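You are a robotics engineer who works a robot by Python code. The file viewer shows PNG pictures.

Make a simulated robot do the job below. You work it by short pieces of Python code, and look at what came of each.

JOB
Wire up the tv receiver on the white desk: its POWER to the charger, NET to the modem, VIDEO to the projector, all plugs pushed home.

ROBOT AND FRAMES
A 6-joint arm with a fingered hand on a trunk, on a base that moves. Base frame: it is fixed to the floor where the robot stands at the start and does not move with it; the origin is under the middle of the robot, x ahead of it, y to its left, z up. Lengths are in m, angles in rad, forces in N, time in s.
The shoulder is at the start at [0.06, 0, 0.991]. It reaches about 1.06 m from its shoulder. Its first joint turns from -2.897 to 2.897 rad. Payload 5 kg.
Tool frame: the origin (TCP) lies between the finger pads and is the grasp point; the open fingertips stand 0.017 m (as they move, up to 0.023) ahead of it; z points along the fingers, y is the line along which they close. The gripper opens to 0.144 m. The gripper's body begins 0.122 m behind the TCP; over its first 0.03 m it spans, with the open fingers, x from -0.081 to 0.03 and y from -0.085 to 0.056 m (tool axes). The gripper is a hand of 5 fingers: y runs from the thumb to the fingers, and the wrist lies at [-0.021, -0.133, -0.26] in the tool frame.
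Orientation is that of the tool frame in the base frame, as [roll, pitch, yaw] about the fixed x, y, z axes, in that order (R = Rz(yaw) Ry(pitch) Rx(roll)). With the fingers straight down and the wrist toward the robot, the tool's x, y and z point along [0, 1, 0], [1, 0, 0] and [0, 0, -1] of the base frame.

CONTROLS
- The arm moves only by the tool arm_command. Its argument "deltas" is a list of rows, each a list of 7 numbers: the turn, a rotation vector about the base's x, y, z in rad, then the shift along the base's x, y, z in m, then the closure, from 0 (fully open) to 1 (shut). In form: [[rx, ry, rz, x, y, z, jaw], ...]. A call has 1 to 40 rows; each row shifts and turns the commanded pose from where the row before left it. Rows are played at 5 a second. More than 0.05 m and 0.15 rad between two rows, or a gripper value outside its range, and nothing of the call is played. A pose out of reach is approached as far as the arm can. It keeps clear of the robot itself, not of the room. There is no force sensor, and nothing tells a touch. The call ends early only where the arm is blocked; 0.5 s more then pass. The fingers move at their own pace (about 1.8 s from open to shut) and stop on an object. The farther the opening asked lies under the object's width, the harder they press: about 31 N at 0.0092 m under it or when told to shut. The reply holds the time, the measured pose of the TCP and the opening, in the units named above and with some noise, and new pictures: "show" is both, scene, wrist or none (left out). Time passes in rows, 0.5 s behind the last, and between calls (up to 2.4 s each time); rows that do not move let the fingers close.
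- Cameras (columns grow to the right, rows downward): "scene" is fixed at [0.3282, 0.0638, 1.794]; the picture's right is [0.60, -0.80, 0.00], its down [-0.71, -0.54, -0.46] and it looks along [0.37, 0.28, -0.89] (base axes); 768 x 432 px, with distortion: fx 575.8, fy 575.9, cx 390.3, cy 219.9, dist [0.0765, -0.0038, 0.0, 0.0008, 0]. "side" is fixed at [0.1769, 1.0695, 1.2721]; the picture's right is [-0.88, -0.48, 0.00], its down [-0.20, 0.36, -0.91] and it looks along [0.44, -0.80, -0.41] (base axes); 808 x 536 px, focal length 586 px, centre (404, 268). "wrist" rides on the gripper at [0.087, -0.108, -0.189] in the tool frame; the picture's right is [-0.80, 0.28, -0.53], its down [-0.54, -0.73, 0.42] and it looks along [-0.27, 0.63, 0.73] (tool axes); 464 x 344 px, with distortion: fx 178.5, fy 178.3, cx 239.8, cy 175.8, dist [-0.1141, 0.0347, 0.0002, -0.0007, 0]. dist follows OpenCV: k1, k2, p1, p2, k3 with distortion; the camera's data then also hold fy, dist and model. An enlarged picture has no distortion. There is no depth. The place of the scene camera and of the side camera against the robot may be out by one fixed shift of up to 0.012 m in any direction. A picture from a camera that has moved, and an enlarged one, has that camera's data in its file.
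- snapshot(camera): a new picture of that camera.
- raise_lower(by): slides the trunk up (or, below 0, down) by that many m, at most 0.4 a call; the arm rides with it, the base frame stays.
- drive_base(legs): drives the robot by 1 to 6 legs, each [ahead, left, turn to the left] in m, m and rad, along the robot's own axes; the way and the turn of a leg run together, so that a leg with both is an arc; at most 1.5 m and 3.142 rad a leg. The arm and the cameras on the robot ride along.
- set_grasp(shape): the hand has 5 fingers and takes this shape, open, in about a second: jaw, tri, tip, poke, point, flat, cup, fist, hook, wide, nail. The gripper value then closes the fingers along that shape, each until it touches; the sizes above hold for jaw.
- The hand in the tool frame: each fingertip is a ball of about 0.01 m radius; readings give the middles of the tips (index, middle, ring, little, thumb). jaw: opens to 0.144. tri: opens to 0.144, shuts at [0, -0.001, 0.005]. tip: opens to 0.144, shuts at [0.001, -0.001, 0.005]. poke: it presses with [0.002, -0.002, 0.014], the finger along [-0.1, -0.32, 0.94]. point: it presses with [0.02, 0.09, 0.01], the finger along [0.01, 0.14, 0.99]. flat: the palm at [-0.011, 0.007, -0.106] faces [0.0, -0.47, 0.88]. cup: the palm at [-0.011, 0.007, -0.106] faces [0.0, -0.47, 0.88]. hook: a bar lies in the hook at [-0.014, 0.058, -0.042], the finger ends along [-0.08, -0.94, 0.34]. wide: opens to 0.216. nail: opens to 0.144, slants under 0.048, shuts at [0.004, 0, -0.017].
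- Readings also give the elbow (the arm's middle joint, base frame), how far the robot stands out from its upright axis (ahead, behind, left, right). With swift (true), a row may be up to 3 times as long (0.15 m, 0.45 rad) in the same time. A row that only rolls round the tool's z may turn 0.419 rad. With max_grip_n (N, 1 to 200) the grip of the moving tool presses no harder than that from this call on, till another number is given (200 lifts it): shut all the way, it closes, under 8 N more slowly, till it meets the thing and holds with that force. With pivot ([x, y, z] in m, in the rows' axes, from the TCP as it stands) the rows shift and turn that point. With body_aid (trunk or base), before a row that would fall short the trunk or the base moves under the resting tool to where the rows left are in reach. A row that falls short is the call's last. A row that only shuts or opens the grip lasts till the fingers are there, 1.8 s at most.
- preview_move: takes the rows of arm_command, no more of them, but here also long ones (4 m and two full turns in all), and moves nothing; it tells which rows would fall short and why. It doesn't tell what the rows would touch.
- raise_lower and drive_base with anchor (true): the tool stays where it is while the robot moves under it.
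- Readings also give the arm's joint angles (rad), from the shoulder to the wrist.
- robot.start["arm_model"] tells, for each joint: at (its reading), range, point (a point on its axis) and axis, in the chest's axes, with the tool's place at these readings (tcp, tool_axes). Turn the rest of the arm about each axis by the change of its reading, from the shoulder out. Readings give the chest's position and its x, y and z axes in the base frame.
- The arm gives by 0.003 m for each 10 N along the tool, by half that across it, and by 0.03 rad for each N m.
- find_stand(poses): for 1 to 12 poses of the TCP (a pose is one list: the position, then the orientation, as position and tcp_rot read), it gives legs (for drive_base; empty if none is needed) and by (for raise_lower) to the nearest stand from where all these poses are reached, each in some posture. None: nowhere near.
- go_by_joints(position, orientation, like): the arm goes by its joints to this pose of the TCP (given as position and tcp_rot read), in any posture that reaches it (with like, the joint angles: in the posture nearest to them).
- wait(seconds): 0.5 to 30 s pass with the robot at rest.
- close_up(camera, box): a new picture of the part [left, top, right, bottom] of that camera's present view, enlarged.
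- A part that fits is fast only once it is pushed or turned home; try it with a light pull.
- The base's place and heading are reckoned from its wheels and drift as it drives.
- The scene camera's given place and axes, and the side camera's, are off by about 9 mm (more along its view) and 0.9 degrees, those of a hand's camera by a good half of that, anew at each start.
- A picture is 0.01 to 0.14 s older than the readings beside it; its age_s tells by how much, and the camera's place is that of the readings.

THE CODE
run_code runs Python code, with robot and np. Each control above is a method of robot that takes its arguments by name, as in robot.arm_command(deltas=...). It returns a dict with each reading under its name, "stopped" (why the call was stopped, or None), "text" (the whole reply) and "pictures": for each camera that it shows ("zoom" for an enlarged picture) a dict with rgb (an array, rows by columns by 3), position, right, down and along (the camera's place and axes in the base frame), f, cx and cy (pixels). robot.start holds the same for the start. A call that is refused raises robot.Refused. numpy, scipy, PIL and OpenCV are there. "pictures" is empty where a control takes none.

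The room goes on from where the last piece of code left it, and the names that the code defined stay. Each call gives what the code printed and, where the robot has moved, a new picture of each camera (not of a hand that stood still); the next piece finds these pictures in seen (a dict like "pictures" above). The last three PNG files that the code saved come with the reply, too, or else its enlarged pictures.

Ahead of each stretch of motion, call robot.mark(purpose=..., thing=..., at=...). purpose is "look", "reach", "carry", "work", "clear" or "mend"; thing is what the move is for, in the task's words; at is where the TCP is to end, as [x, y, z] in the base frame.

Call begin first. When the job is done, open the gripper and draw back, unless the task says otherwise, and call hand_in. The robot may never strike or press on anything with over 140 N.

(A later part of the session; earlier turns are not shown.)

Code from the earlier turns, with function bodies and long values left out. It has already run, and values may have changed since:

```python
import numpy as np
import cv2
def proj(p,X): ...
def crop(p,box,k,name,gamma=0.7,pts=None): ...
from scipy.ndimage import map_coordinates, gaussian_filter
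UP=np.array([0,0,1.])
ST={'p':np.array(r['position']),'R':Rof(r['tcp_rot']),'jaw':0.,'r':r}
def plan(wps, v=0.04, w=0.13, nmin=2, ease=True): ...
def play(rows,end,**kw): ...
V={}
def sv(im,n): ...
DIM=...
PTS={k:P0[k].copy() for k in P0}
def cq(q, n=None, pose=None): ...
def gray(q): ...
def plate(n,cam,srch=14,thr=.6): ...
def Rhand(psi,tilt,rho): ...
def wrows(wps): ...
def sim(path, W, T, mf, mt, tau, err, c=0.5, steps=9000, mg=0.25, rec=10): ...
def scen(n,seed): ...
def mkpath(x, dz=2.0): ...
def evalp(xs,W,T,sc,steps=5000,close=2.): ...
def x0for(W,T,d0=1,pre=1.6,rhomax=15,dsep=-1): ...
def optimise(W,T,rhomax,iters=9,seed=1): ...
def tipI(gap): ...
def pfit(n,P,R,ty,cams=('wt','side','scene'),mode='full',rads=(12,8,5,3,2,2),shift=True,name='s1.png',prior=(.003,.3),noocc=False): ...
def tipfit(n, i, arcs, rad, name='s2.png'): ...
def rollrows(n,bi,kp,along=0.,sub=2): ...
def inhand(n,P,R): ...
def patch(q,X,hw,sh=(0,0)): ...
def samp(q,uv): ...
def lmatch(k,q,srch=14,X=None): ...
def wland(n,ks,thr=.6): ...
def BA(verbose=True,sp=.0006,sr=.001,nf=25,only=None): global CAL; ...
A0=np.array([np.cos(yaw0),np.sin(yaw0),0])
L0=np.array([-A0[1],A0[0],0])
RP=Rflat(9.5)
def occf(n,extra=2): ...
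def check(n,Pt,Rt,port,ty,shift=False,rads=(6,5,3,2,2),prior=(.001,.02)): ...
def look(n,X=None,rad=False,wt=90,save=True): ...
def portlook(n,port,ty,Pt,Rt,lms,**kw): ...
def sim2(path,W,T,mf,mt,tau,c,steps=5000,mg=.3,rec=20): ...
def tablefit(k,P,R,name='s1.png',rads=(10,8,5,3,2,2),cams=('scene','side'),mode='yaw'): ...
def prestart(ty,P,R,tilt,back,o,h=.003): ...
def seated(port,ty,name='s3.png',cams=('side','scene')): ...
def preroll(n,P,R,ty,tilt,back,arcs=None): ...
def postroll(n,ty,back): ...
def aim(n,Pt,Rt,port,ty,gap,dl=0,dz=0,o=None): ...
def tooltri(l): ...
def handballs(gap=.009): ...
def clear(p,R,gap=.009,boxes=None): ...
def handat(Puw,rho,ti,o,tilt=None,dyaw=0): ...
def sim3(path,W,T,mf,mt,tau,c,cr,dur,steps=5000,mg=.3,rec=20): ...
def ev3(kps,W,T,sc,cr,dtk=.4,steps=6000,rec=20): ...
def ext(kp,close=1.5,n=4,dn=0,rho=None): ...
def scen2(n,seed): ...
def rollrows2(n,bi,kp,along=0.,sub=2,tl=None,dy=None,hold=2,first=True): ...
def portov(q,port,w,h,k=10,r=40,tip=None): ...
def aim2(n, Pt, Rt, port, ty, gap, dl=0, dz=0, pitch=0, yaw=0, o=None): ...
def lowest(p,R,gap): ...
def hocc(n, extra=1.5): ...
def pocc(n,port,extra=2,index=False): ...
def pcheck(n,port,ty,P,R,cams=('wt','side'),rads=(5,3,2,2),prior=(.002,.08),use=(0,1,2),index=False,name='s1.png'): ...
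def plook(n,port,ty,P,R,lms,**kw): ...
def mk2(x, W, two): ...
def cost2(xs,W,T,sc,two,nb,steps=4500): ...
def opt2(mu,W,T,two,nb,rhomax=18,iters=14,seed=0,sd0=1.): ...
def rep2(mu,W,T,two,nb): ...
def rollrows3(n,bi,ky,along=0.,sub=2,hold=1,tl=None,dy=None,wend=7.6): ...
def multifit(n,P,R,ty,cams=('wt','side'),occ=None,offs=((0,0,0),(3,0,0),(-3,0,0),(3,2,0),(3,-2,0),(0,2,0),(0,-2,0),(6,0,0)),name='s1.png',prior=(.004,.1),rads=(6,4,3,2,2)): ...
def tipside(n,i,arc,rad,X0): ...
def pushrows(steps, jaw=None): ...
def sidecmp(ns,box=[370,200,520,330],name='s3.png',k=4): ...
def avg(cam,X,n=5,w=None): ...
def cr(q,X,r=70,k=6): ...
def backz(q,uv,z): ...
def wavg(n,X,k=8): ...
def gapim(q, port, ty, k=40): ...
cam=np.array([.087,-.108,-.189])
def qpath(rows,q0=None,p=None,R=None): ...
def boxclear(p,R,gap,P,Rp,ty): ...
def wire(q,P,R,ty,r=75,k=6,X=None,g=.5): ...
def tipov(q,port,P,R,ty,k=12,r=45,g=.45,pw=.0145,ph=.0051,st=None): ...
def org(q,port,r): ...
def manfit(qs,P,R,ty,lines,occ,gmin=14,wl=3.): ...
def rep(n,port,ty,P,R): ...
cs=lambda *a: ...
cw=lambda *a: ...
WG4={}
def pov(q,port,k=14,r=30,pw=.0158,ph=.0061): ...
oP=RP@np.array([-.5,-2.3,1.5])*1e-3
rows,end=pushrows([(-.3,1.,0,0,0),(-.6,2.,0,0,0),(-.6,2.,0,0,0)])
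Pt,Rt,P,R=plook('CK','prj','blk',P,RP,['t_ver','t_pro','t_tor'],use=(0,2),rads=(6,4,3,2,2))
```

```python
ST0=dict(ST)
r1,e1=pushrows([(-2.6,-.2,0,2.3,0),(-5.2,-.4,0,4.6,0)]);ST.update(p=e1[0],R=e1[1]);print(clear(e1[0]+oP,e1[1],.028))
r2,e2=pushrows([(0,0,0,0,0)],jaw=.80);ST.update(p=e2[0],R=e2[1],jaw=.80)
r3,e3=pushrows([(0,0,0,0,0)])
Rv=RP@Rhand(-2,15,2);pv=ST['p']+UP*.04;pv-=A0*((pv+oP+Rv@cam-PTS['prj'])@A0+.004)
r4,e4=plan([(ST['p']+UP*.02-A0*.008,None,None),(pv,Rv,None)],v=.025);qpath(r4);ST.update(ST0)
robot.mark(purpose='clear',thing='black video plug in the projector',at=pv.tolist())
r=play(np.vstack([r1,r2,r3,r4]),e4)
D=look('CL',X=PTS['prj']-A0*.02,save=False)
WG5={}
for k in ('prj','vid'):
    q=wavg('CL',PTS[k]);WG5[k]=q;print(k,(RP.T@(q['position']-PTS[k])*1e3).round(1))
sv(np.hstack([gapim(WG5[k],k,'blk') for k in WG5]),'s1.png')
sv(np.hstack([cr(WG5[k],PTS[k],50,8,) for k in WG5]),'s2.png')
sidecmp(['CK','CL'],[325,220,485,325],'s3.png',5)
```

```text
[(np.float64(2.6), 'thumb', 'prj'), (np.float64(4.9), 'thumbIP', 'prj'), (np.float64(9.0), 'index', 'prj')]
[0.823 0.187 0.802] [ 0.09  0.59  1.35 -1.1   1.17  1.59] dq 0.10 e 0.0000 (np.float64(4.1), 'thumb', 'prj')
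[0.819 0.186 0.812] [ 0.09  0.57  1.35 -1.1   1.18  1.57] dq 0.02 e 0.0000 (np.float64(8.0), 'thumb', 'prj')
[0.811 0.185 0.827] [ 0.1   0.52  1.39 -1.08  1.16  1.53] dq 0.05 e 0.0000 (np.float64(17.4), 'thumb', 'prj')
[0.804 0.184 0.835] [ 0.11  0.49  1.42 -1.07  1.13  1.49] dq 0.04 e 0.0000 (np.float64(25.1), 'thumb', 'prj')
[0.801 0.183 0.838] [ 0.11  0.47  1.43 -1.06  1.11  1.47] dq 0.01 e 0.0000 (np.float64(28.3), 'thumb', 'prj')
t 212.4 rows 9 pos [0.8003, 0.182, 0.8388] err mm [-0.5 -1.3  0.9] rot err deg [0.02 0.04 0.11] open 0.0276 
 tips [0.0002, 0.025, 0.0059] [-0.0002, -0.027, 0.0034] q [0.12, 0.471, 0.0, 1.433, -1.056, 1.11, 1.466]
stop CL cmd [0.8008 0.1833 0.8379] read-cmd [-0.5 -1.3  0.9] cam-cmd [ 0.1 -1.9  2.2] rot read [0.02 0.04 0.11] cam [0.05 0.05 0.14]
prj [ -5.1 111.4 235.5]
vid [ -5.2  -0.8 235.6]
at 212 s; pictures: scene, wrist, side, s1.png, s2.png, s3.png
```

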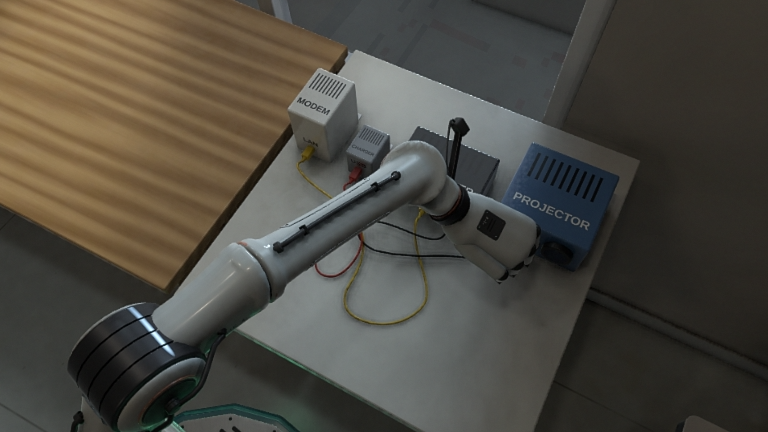

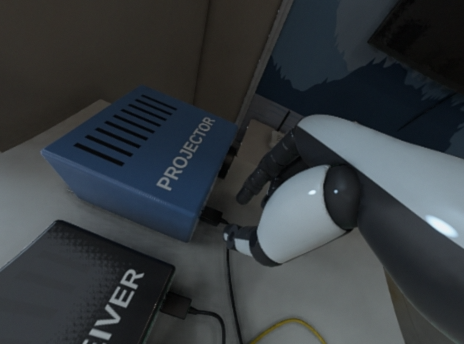

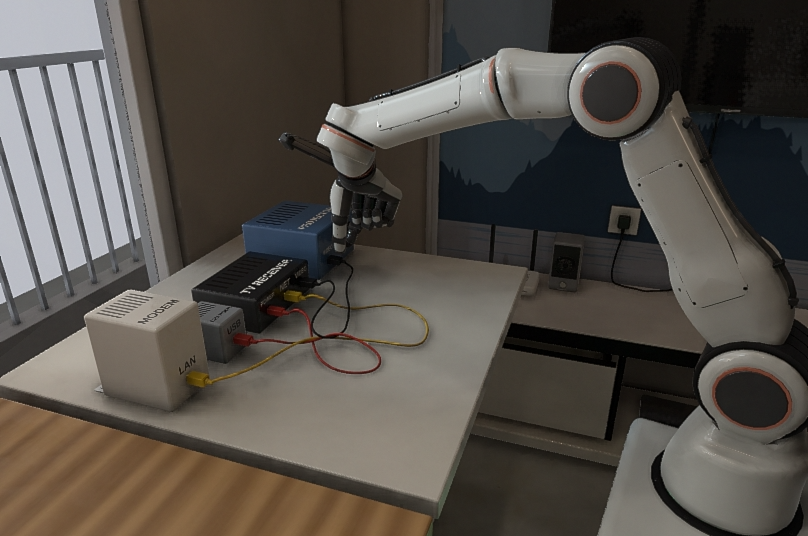

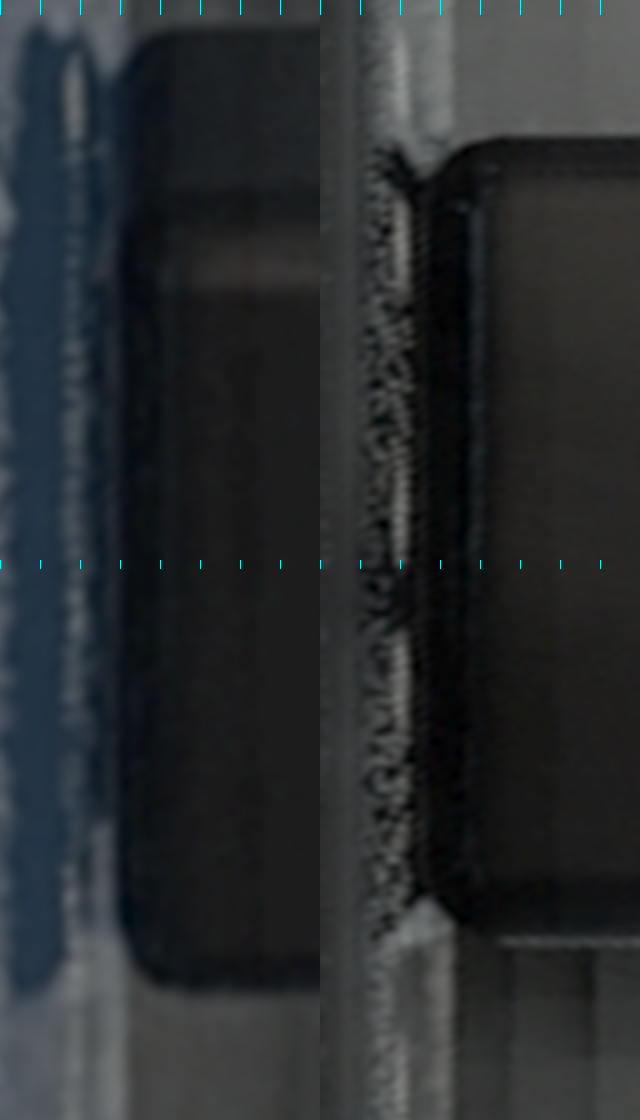

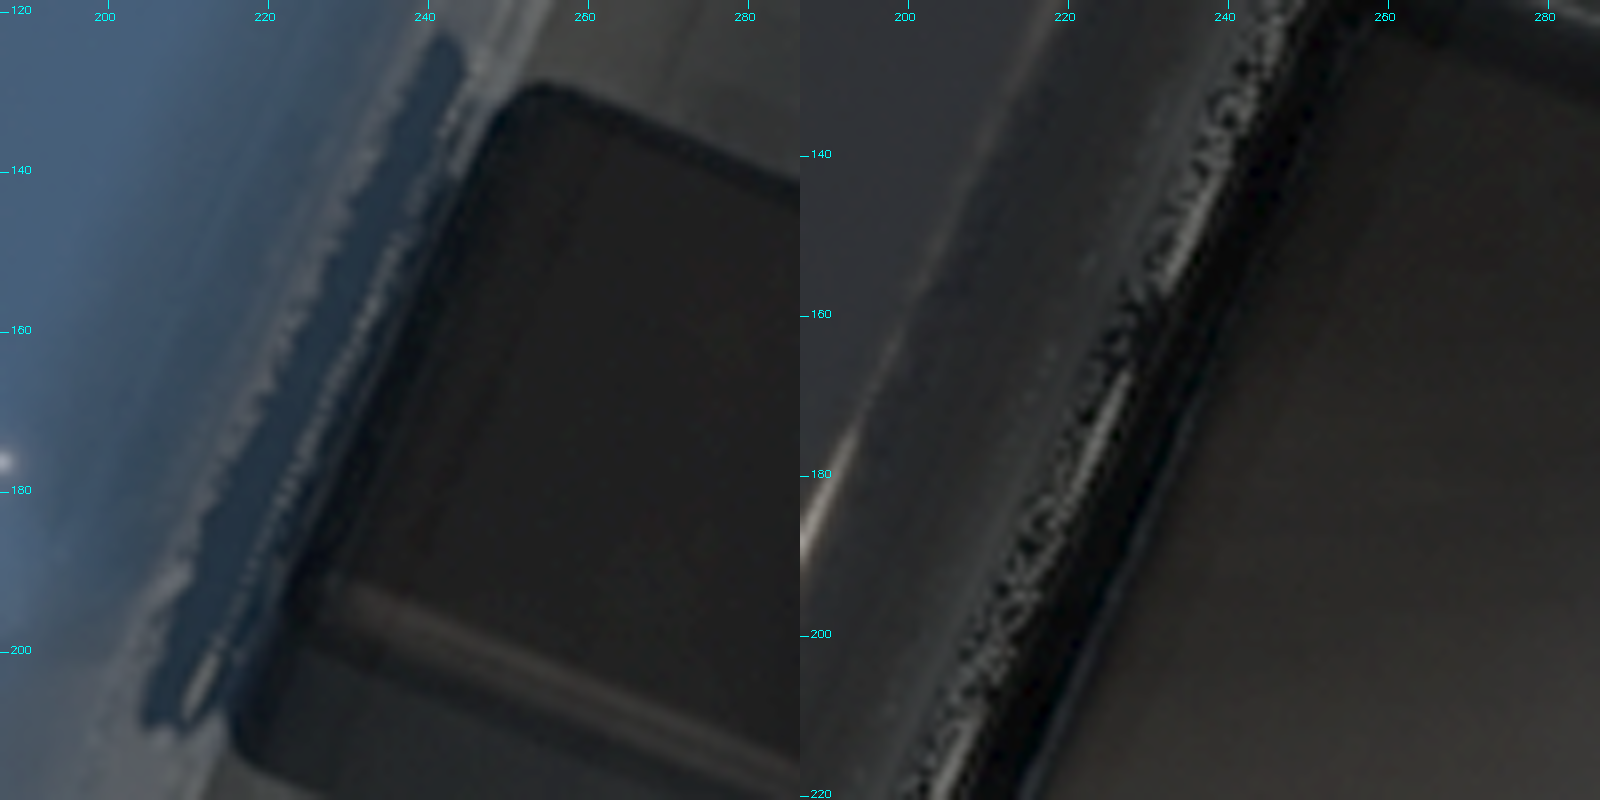

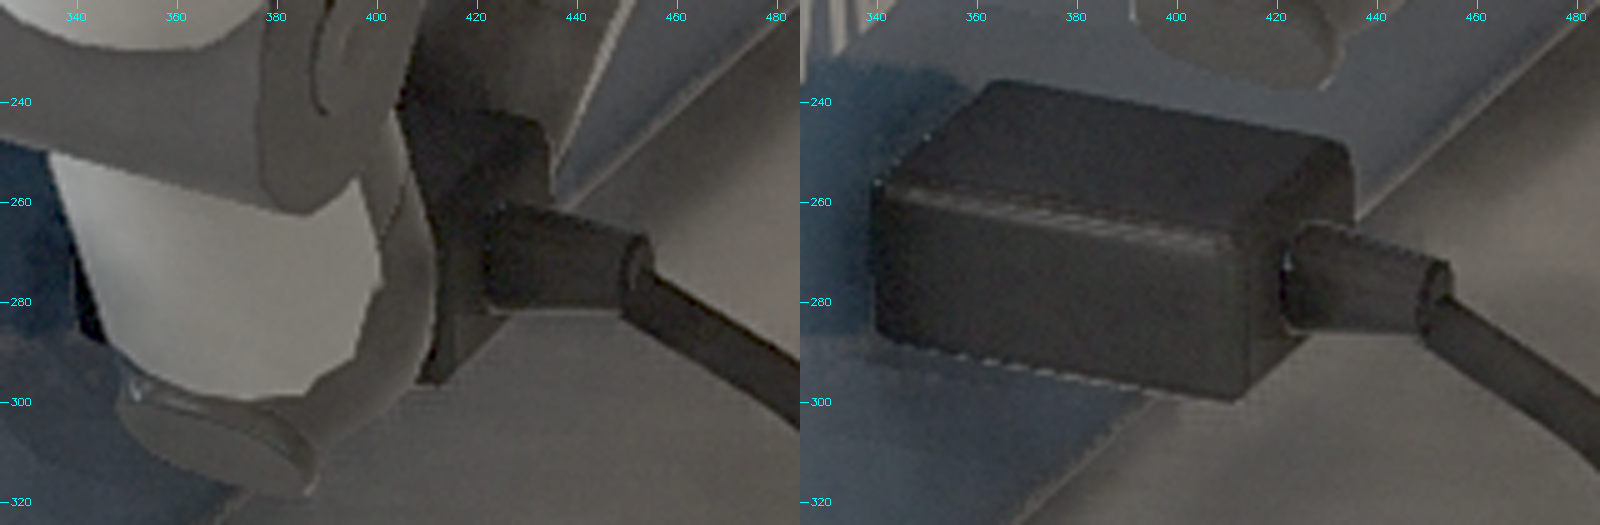

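```python
plate('CL','scene');wland('CL',['t_ver','t_pro','t_tor'],.55);BA(False,nf=10)
Pt,Rt,P,R=pcheck('CL','prj','blk',PTS['prj'],RP,use=(0,2),rads=(8,5,3,2,2))
Pt,Rt,P2,R2=pcheck('CA','vid','blk',PTS['vid'],RP,use=(0,2),rads=(8,5,3,2,2),name='s2.png')
def gap2(q,port,ty,k=40,g=2.2):
    a=np.arange(-5,5,1/k)*1e-3;l=np.arange(16,-14,-1/k)*1e-3;AA,LL=np.meshgrid(a,l)
    X=PTS[port]+UP*DIM[ty][5]/2-AA.reshape(-1,1)*A0+LL.reshape(-1,1)*L0;uv=proj(q,X)
    im=np.stack([map_coordinates(q['rgb'][...,c].astype(float),[uv[:,1],uv[:,0]],order=3) for c in range(3)],-1).reshape(*AA.shape,3)
    im=(np.clip(im/255*g,0,1)**.7*255).astype(np.uint8).copy()
    for i in range(11): cv2.line(im,(i*k,0),(i*k,14),(0,255,255),1);cv2.line(im,(i*k,im.shape[0]//2),(i*k,im.shape[0]//2+8),(0,255,255),1)
    return im
sv(np.hstack([gap2(wavg('CL',PTS['prj'],14),'prj','blk',g=3),gap2(WG4['vid'],'vid','blk',g=3)]),'s3.png')
```

```text
plate CL scene [-0.38  5.88] 0.93
CL t_ver 0.8 [-9.   1.4]
CL t_pro 0.95 [-6.6 -2.1]
CL t_tor 0.98 [-4.7 -2.6]
in hand: front [30.5  1.3 56.3] angles [  1.85 -12.71   4.91] tips in plug frame [array([-41.4, -19. ,  44.1]), array([-40.7,  33.1,  42.3])]
tip (in,left,up) [9.26 0.12 0.29] front [ 0.07  0.12 -0.06] angles [0.01 2.18 2.6 ] e 0.25
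in hand: front [45.1 -1.2 63.8] angles [ 0.24 -9.69  5.19] tips in plug frame [array([-54.2, -21.8,  51.9]), array([-54.8,  28.1,  49.2])]
tip (in,left,up) [ 9.67 -0.11  0.18] front [ 0.47 -0.13  0.14] angles [0.15 0.22 3.  ] e 0.25
at 212 s; pictures: s1.png, s2.png, s3.png
```

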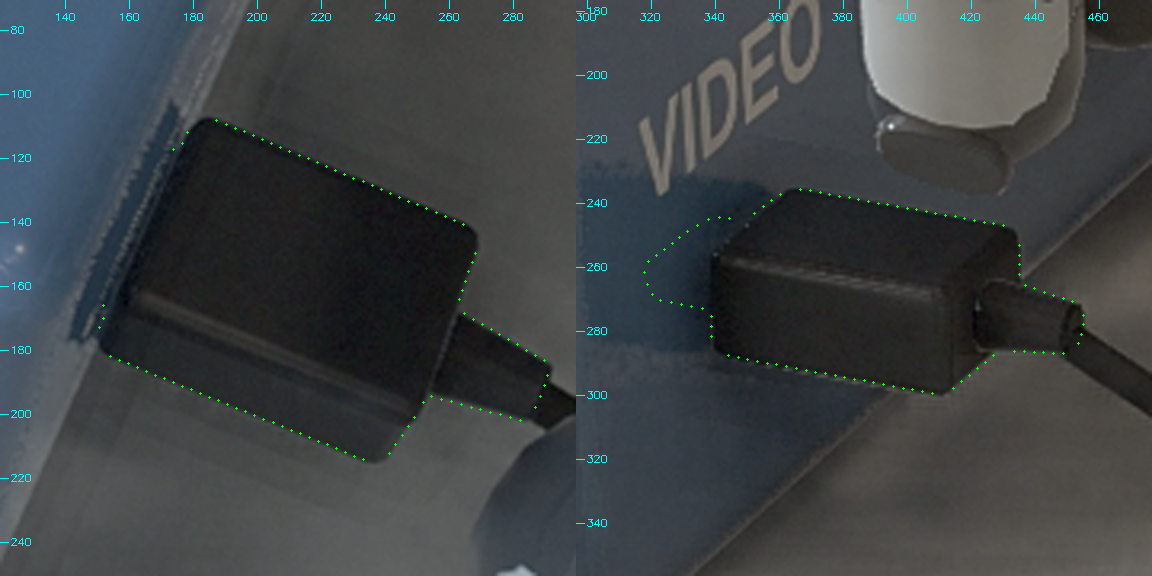

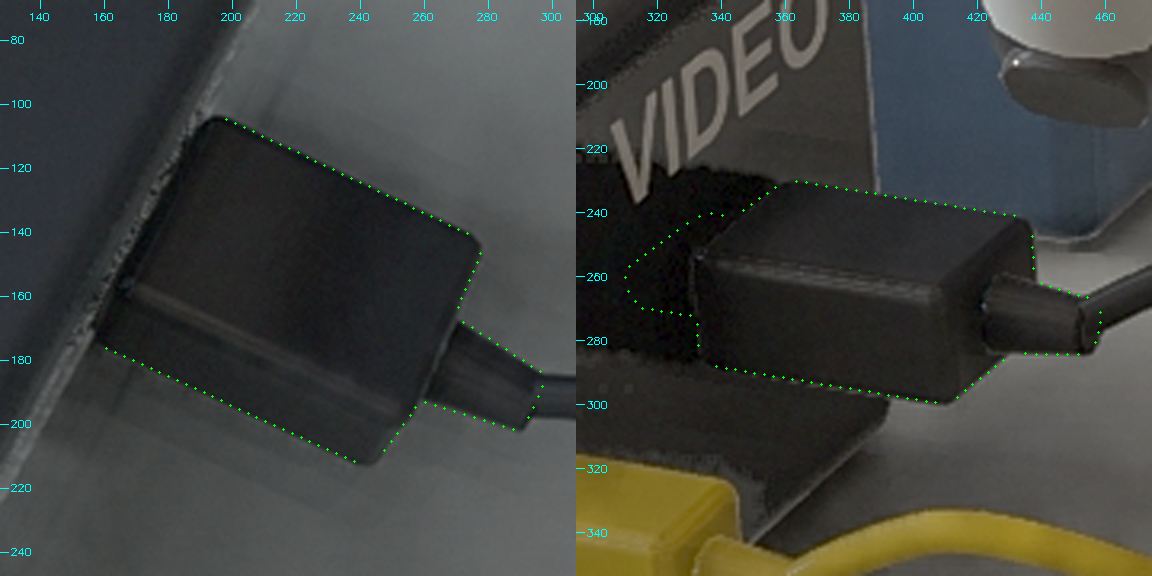

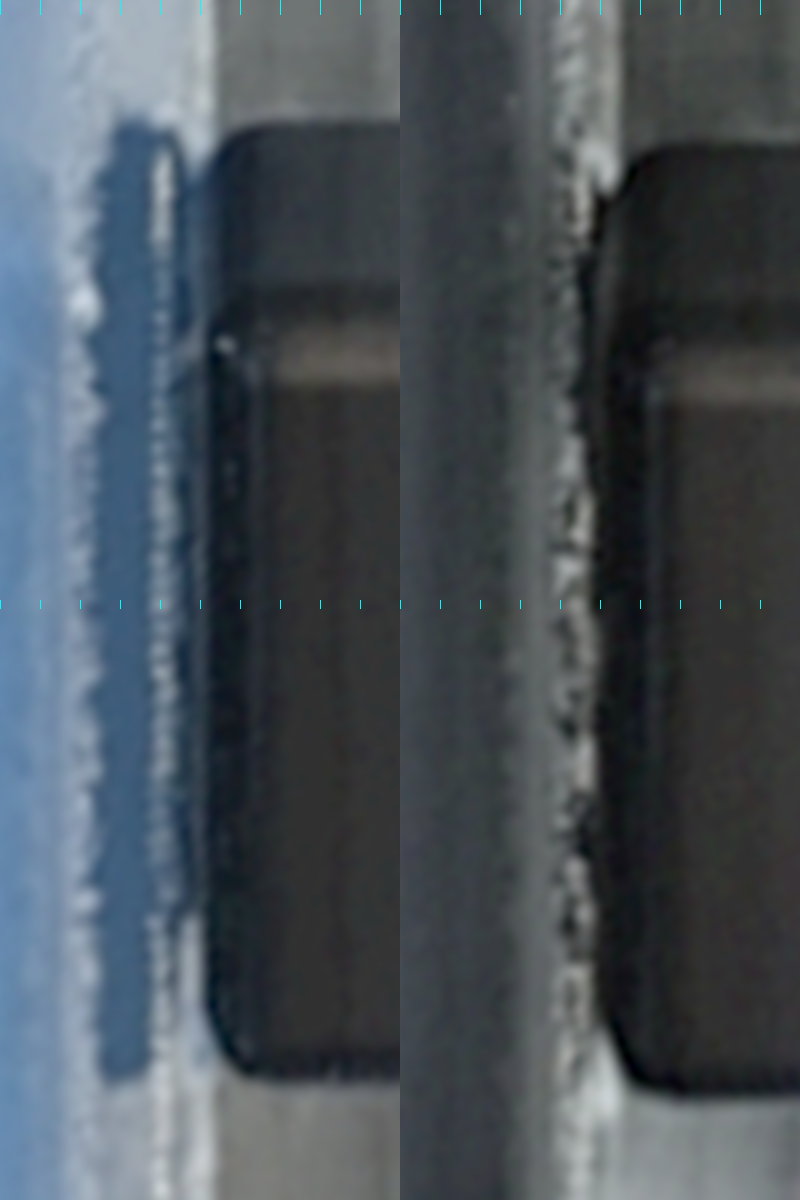

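```python
def warp_to(qa,qb):
    # qa resampled into qb's view (same fixed camera, other zoom box)
    h,w=qb['rgb'].shape[:2];xx,yy=np.meshgrid(np.arange(w),np.arange(h));d=qb['along']+qb['right']*((xx-qb['cx'])/qb['f'])[...,None]+qb['down']*((yy-qb['cy'])/qb['f'])[...,None]
    uv=proj(qa,qb['position']+d.reshape(-1,3)).reshape(h,w,2).astype(np.float32);return dict(qb,rgb=cv2.remap(qa['rgb'],uv[...,0],uv[...,1],cv2.INTER_CUBIC))
NOW={};ims=[]
for k,n in (('lan','BL'),('usb','BQ'),('pow','CA'),('net','CA'),('vid','CA')):
    q=avg('side',PTS[k]-A0*.02,6);NOW[k]=q;q0=warp_to(cq(V[n]['side']),q);X=PTS[k]-A0*.022
    ims.append(np.vstack([cr(q0,X,55,3),cr(q,X,55,3)]))
    c=proj(q,PTS[k]-A0*.031)[0].astype(int);g0_,g1_=[cv2.GaussianBlur(gray(x).astype(np.float32),(0,0),.8) for x in (q0,q)]
    T=g0_[c[1]-6:c[1]+26,c[0]-16:c[0]+14];best=min(((-np.corrcoef(T.ravel(),cv2.getRectSubPix(g1_,(30,32),(c[0]-1.5+a,c[1]+9.5+b)).ravel())[0,1],a,b) for a in np.arange(-4,4.1,.25) for b in np.arange(-4,4.1,.25)))
    print(k,'shift px',best[1:],'corr %.2f'%-best[0])
sv(np.hstack(ims),'s1.png');NOW['prj']=avg('side',PTS['prj']-A0*.02,6)
```

```text
lan shift px (np.float64(-0.75), np.float64(0.0)) corr 0.83
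usb shift px (np.float64(0.25), np.float64(0.25)) corr 0.98
pow shift px (np.float64(0.0), np.float64(0.0)) corr 0.95
net shift px (np.float64(0.25), np.float64(-0.25)) corr 0.88
vid shift px (np.float64(0.0), np.float64(0.0)) corr 1.00
at 212 s; pictures: s1.png
```

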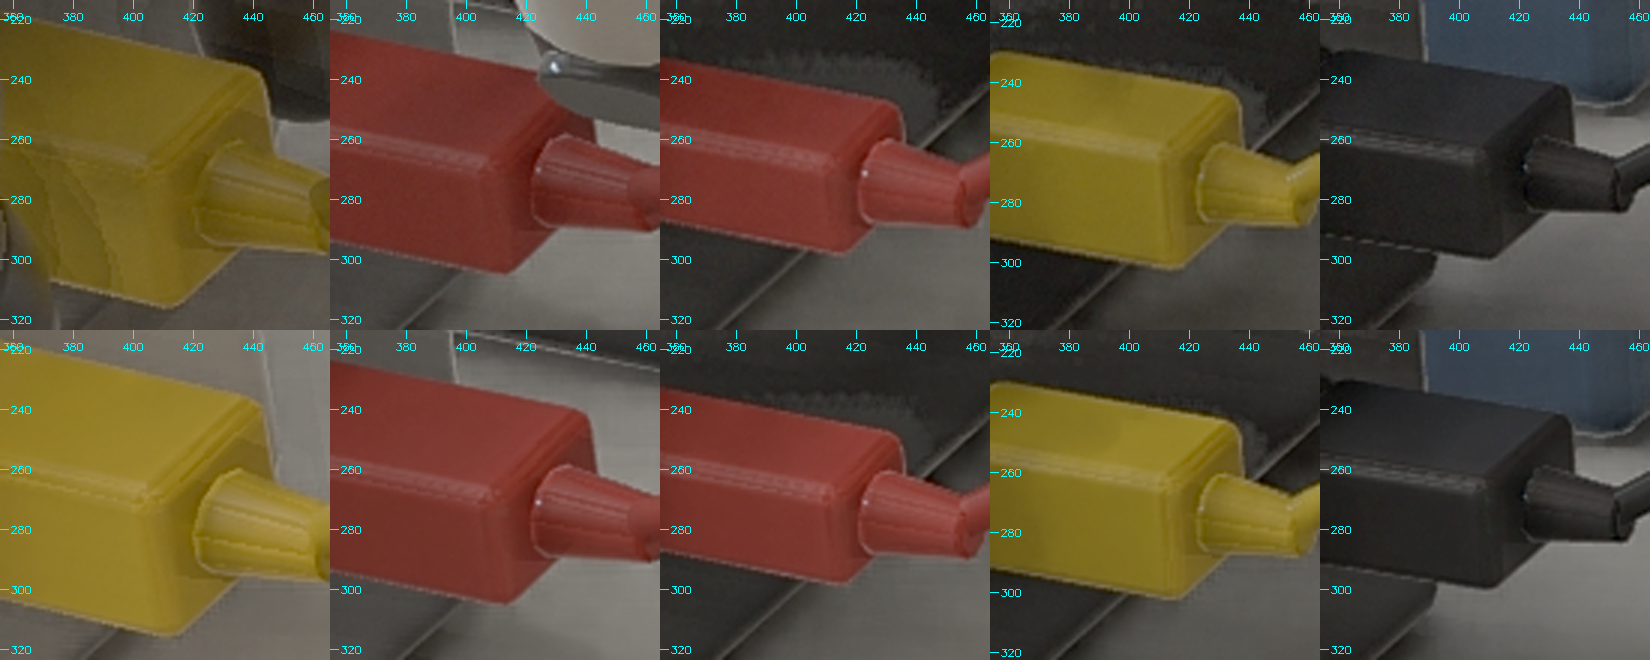

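```python
pe=np.array([.60,.20,.97])
rows,end=plan([(ST['p']+np.array([-.05,0,.045]),None,.7),(pe,Rhand(12,10,0),0.)],v=.035)
print(robot.preview_move(deltas=rows.tolist())['text'][:40])
robot.mark(purpose='clear',thing='wired tv receiver',at=pe.tolist())
r=play(rows,end)
robot.wait(seconds=5)
for k,t in (('lan','yel'),('usb','redA'),('pow','redC'),('net','yel'),('vid','blk'),('prj','blk')):
    q=avg('side',PTS[k]-A0*.02,6);c=proj(q,PTS[k]-A0*.031)[0].astype(int);g0_,g1_=[cv2.GaussianBlur(gray(x).astype(np.float32),(0,0),.8) for x in (NOW[k],q)]
    T=g0_[c[1]-6:c[1]+26,c[0]-16:c[0]+14];best=min(((-np.corrcoef(T.ravel(),cv2.getRectSubPix(g1_,(30,32),(c[0]-1.5+a,c[1]+9.5+b)).ravel())[0,1],a,b) for a in np.arange(-3,3.1,.25) for b in np.arange(-3,3.1,.25)))
    print(k,'shift px since',best[1:],'corr %.2f'%-best[0]);seated(k,t,None,('side',))
q=avg('side',np.array([.76,.43,.80]),3,300);sv(crop(q,[0,0,808,536],2,None,.6),'s1.png')
q=avg('scene',np.array([.78,.39,.80]),3,380);sv(crop(q,[0,0,768,432],2,None,.6),'s2.png')
```

```text
every row is in reach
fingertips at the 
t 215.3 rows 12 pos [0.5994, 0.1984, 0.9701] err mm [-0.6 -1.6  0.1] rot err deg [ 0.14 -0.23  0.16] open 0.1142 
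 tips [0.0002, 0.0669, 0.0061] [0.0007, -0.0669, 0.0058] q [0.166, -0.115, 0.0, 1.812, -0.969, 1.304, 1.073]
lan shift px since (np.float64(0.0), np.float64(0.0)) corr 1.00
lan body front against port (in,left,up) mm [ 0.62 -0.07 -0.81] angles [-0.85 -0.62  1.85] 0.02
usb shift px since (np.float64(0.0), np.float64(0.0)) corr 1.00
usb body front against port (in,left,up) mm [0.05 0.13 0.09] angles [-0.36 -0.13 -0.27] 0.01
pow shift px since (np.float64(0.0), np.float64(0.0)) corr 0.99
pow body front against port (in,left,up) mm [0.02 0.64 0.24] angles [ 0.05  0.68 -5.72] 0.22
net shift px since (np.float64(0.0), np.float64(0.0)) corr 0.99
net body front against port (in,left,up) mm [-0.51  0.39 -0.04] angles [-0.29 -0.12 -2.75] 0.22
vid shift px since (np.float64(0.0), np.float64(0.0)) corr 1.00
vid body front against port (in,left,up) mm [0.21 0.03 0.2 ] angles [-0.15  0.01  2.68] 0.15
prj shift px since (np.float64(0.25), np.float64(0.25)) corr 0.97
prj body front against port (in,left,up) mm [ 0.12 -0.41 -0.36] angles [-1.19  1.56  2.09] 0.24
at 244 s; pictures: scene, wrist, side, s1.png, s2.png
```

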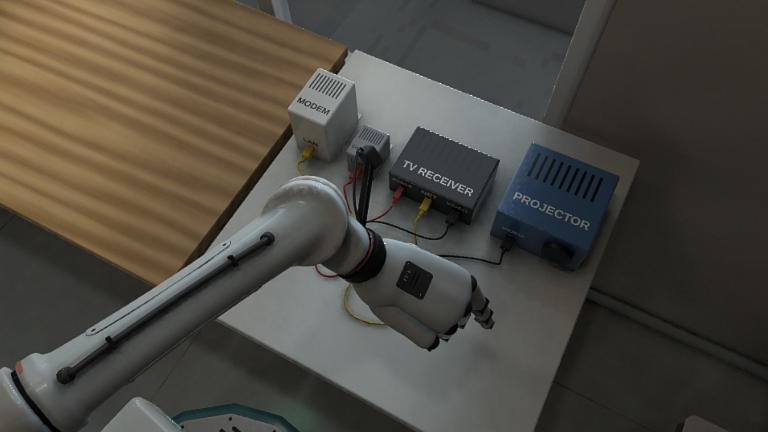

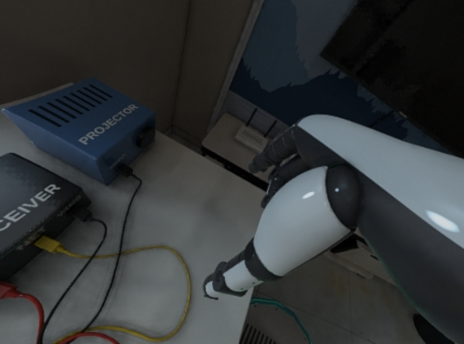

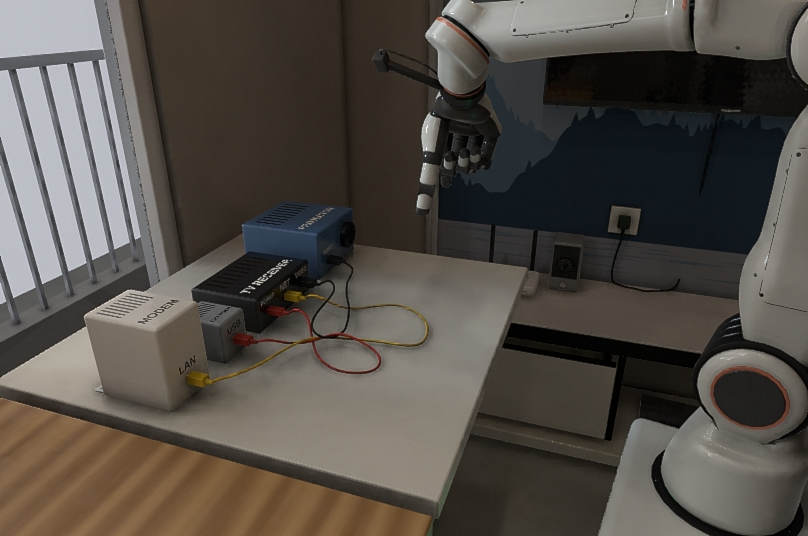

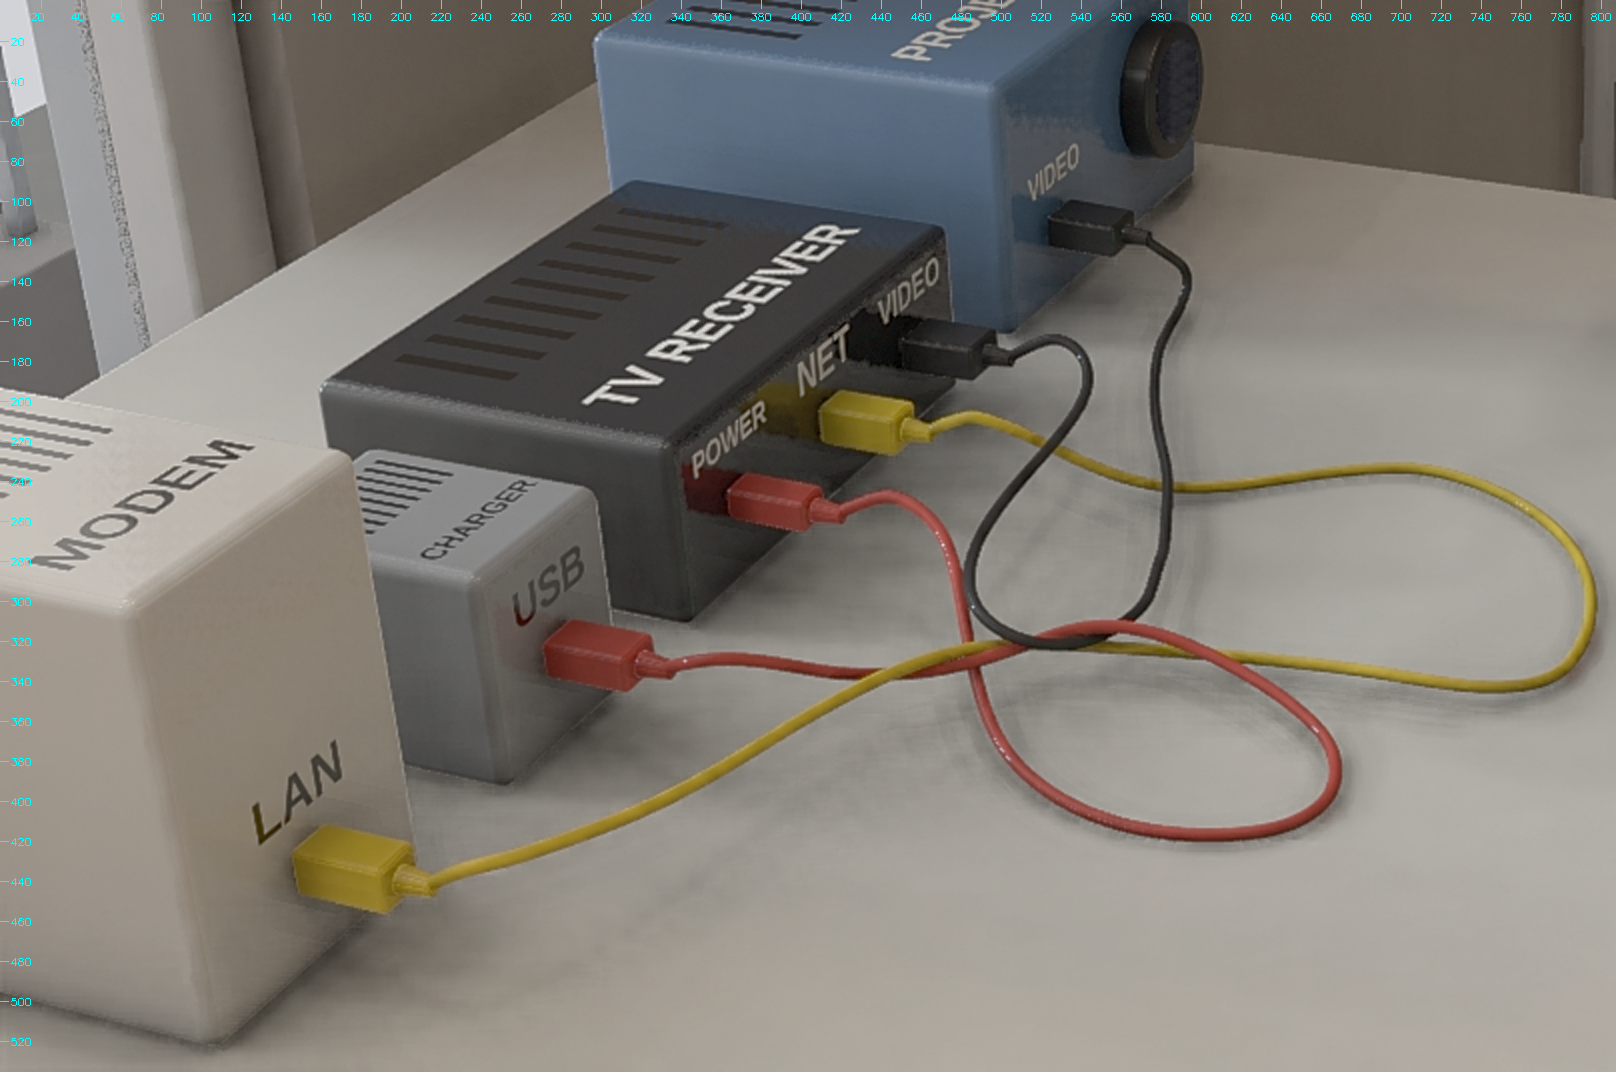

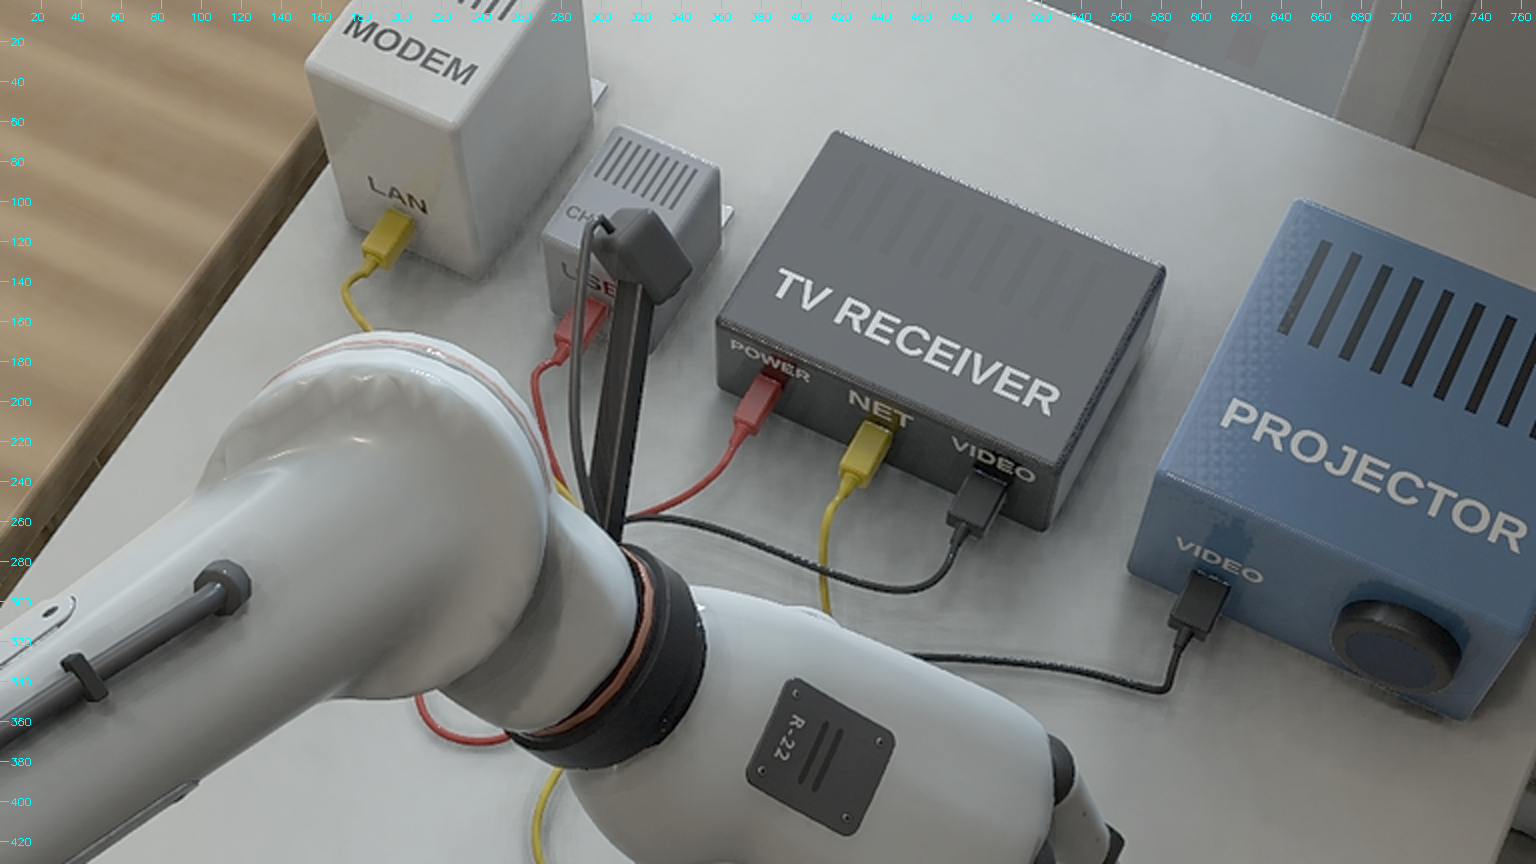

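```python
for k,t in (('lan','yel'),('pow','redC'),('vid','blk'),('prj','blk')): seated(k,t,None,('side','scene'))
seated('net','yel','s1.png',('side','scene'))
sidecmp(['BE','BH'],[380,215,490,325],'s2.png',6)
for n in ('BE','BH'): pcheck(n,'net','yel',PTS['net'],RP,use=(0,2),rads=(6,4,3,2,2),name='s3.png')
pcheck('CA','net','yel',PTS['net'],RP,cams=('side',),use=(0,2),name='s3.png')
```

```text
lan body front against port (in,left,up) mm [ 0.42  0.42 -0.43] angles [ 0.01  0.   -1.32] 0.25
pow body front against port (in,left,up) mm [ 0.32  0.13 -0.1 ] angles [-0.03  0.61 -9.33] 0.22
vid body front against port (in,left,up) mm [0.1  0.78 0.59] angles [1.13 0.61 2.97] 0.25
prj body front against port (in,left,up) mm [ 0.1  -0.1  -0.24] angles [-0.5   1.81  1.2 ] 0.27
net body front against port (in,left,up) mm [-0.31  0.16 -0.17] angles [ 0.25  0.22 -5.31] 0.22
in hand: front [16.3 -3.2  7.5] angles [14.33 -8.16  4.3 ] tips in plug frame [array([-18.1, -15. ,   0. ]), array([-19.1,  14.9,   1.6])]
tip (in,left,up) [13.42 -0.13 -0.29] front [ 0.19 -0.11 -0.31] angles [-0.09  0.07 -0.68] e 0.24
in hand: front [17.6 -1.6  6.6] angles [ 8.12 -7.43 10.08] tips in plug frame [array([-19.2, -20.7,   2.4]), array([-14.9,  23.3,  -3.2])]
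tip (in,left,up) [12.91  1.15  1.09] front [-0.31  0.86  0.69] angles [1.26 1.76 5.91] e 0.3
in hand: front [ 44.7 -59.5  61.5] angles [ 0.17 -9.74 -1.11] tips in plug frame [array([-53.6, -85.8,  45.8]), array([-54.3, -35.9,  48.6])]
tip (in,left,up) [12.87  0.39  0.01] front [-0.36  0.37 -0.03] angles [ 0.07  0.17 -3.38] e 0.24
at 255 s; pictures: s1.png, s2.png, s3.png
```

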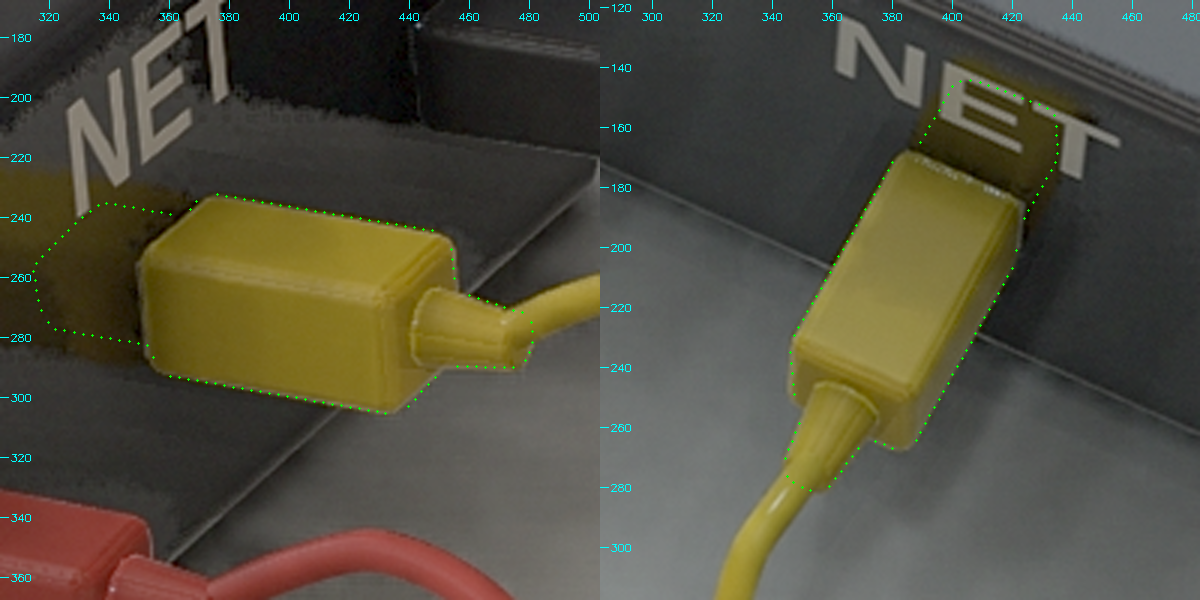

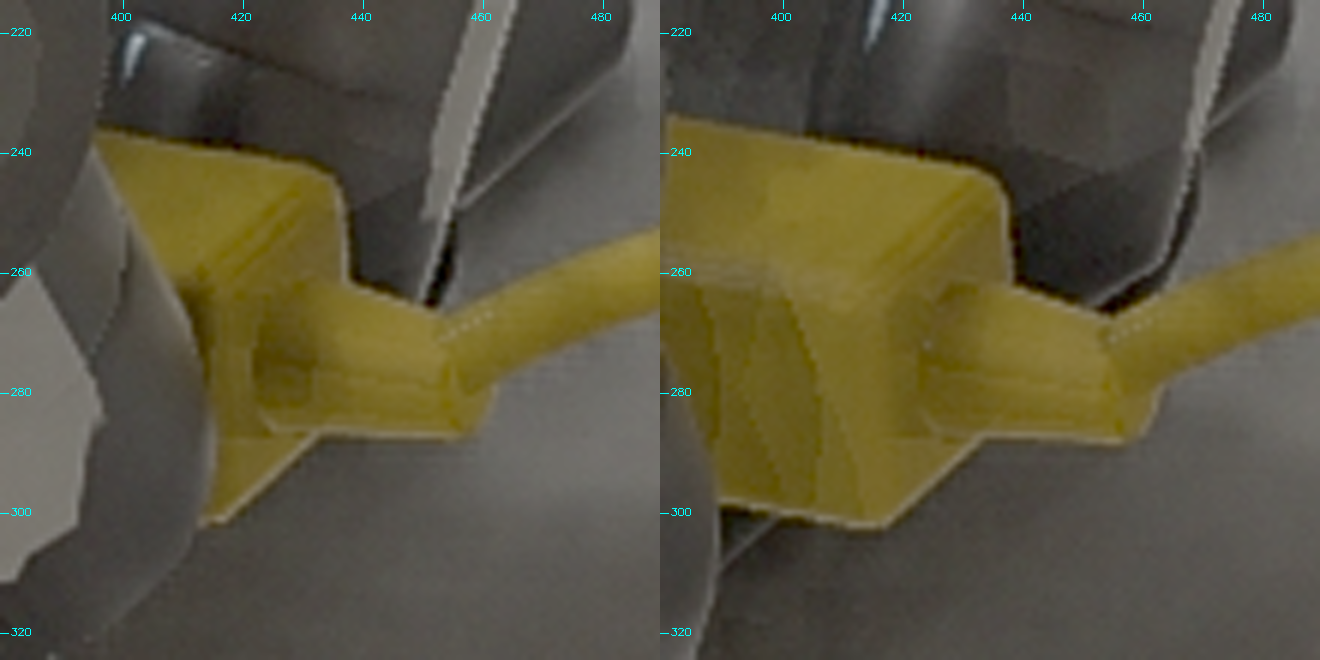

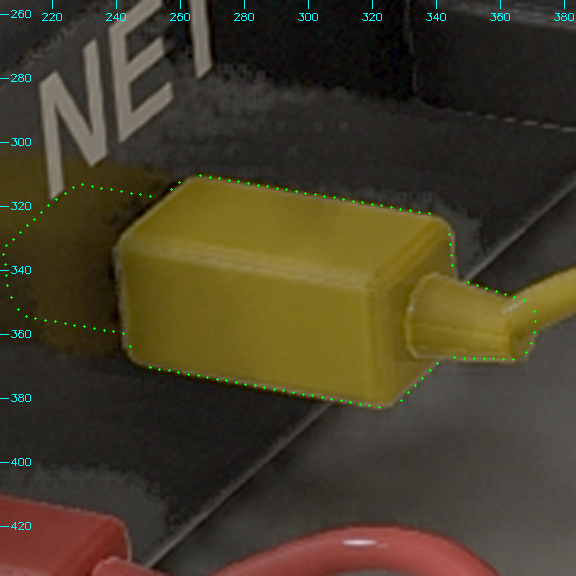

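Request:
hand_in()

```text
Handed in.
```

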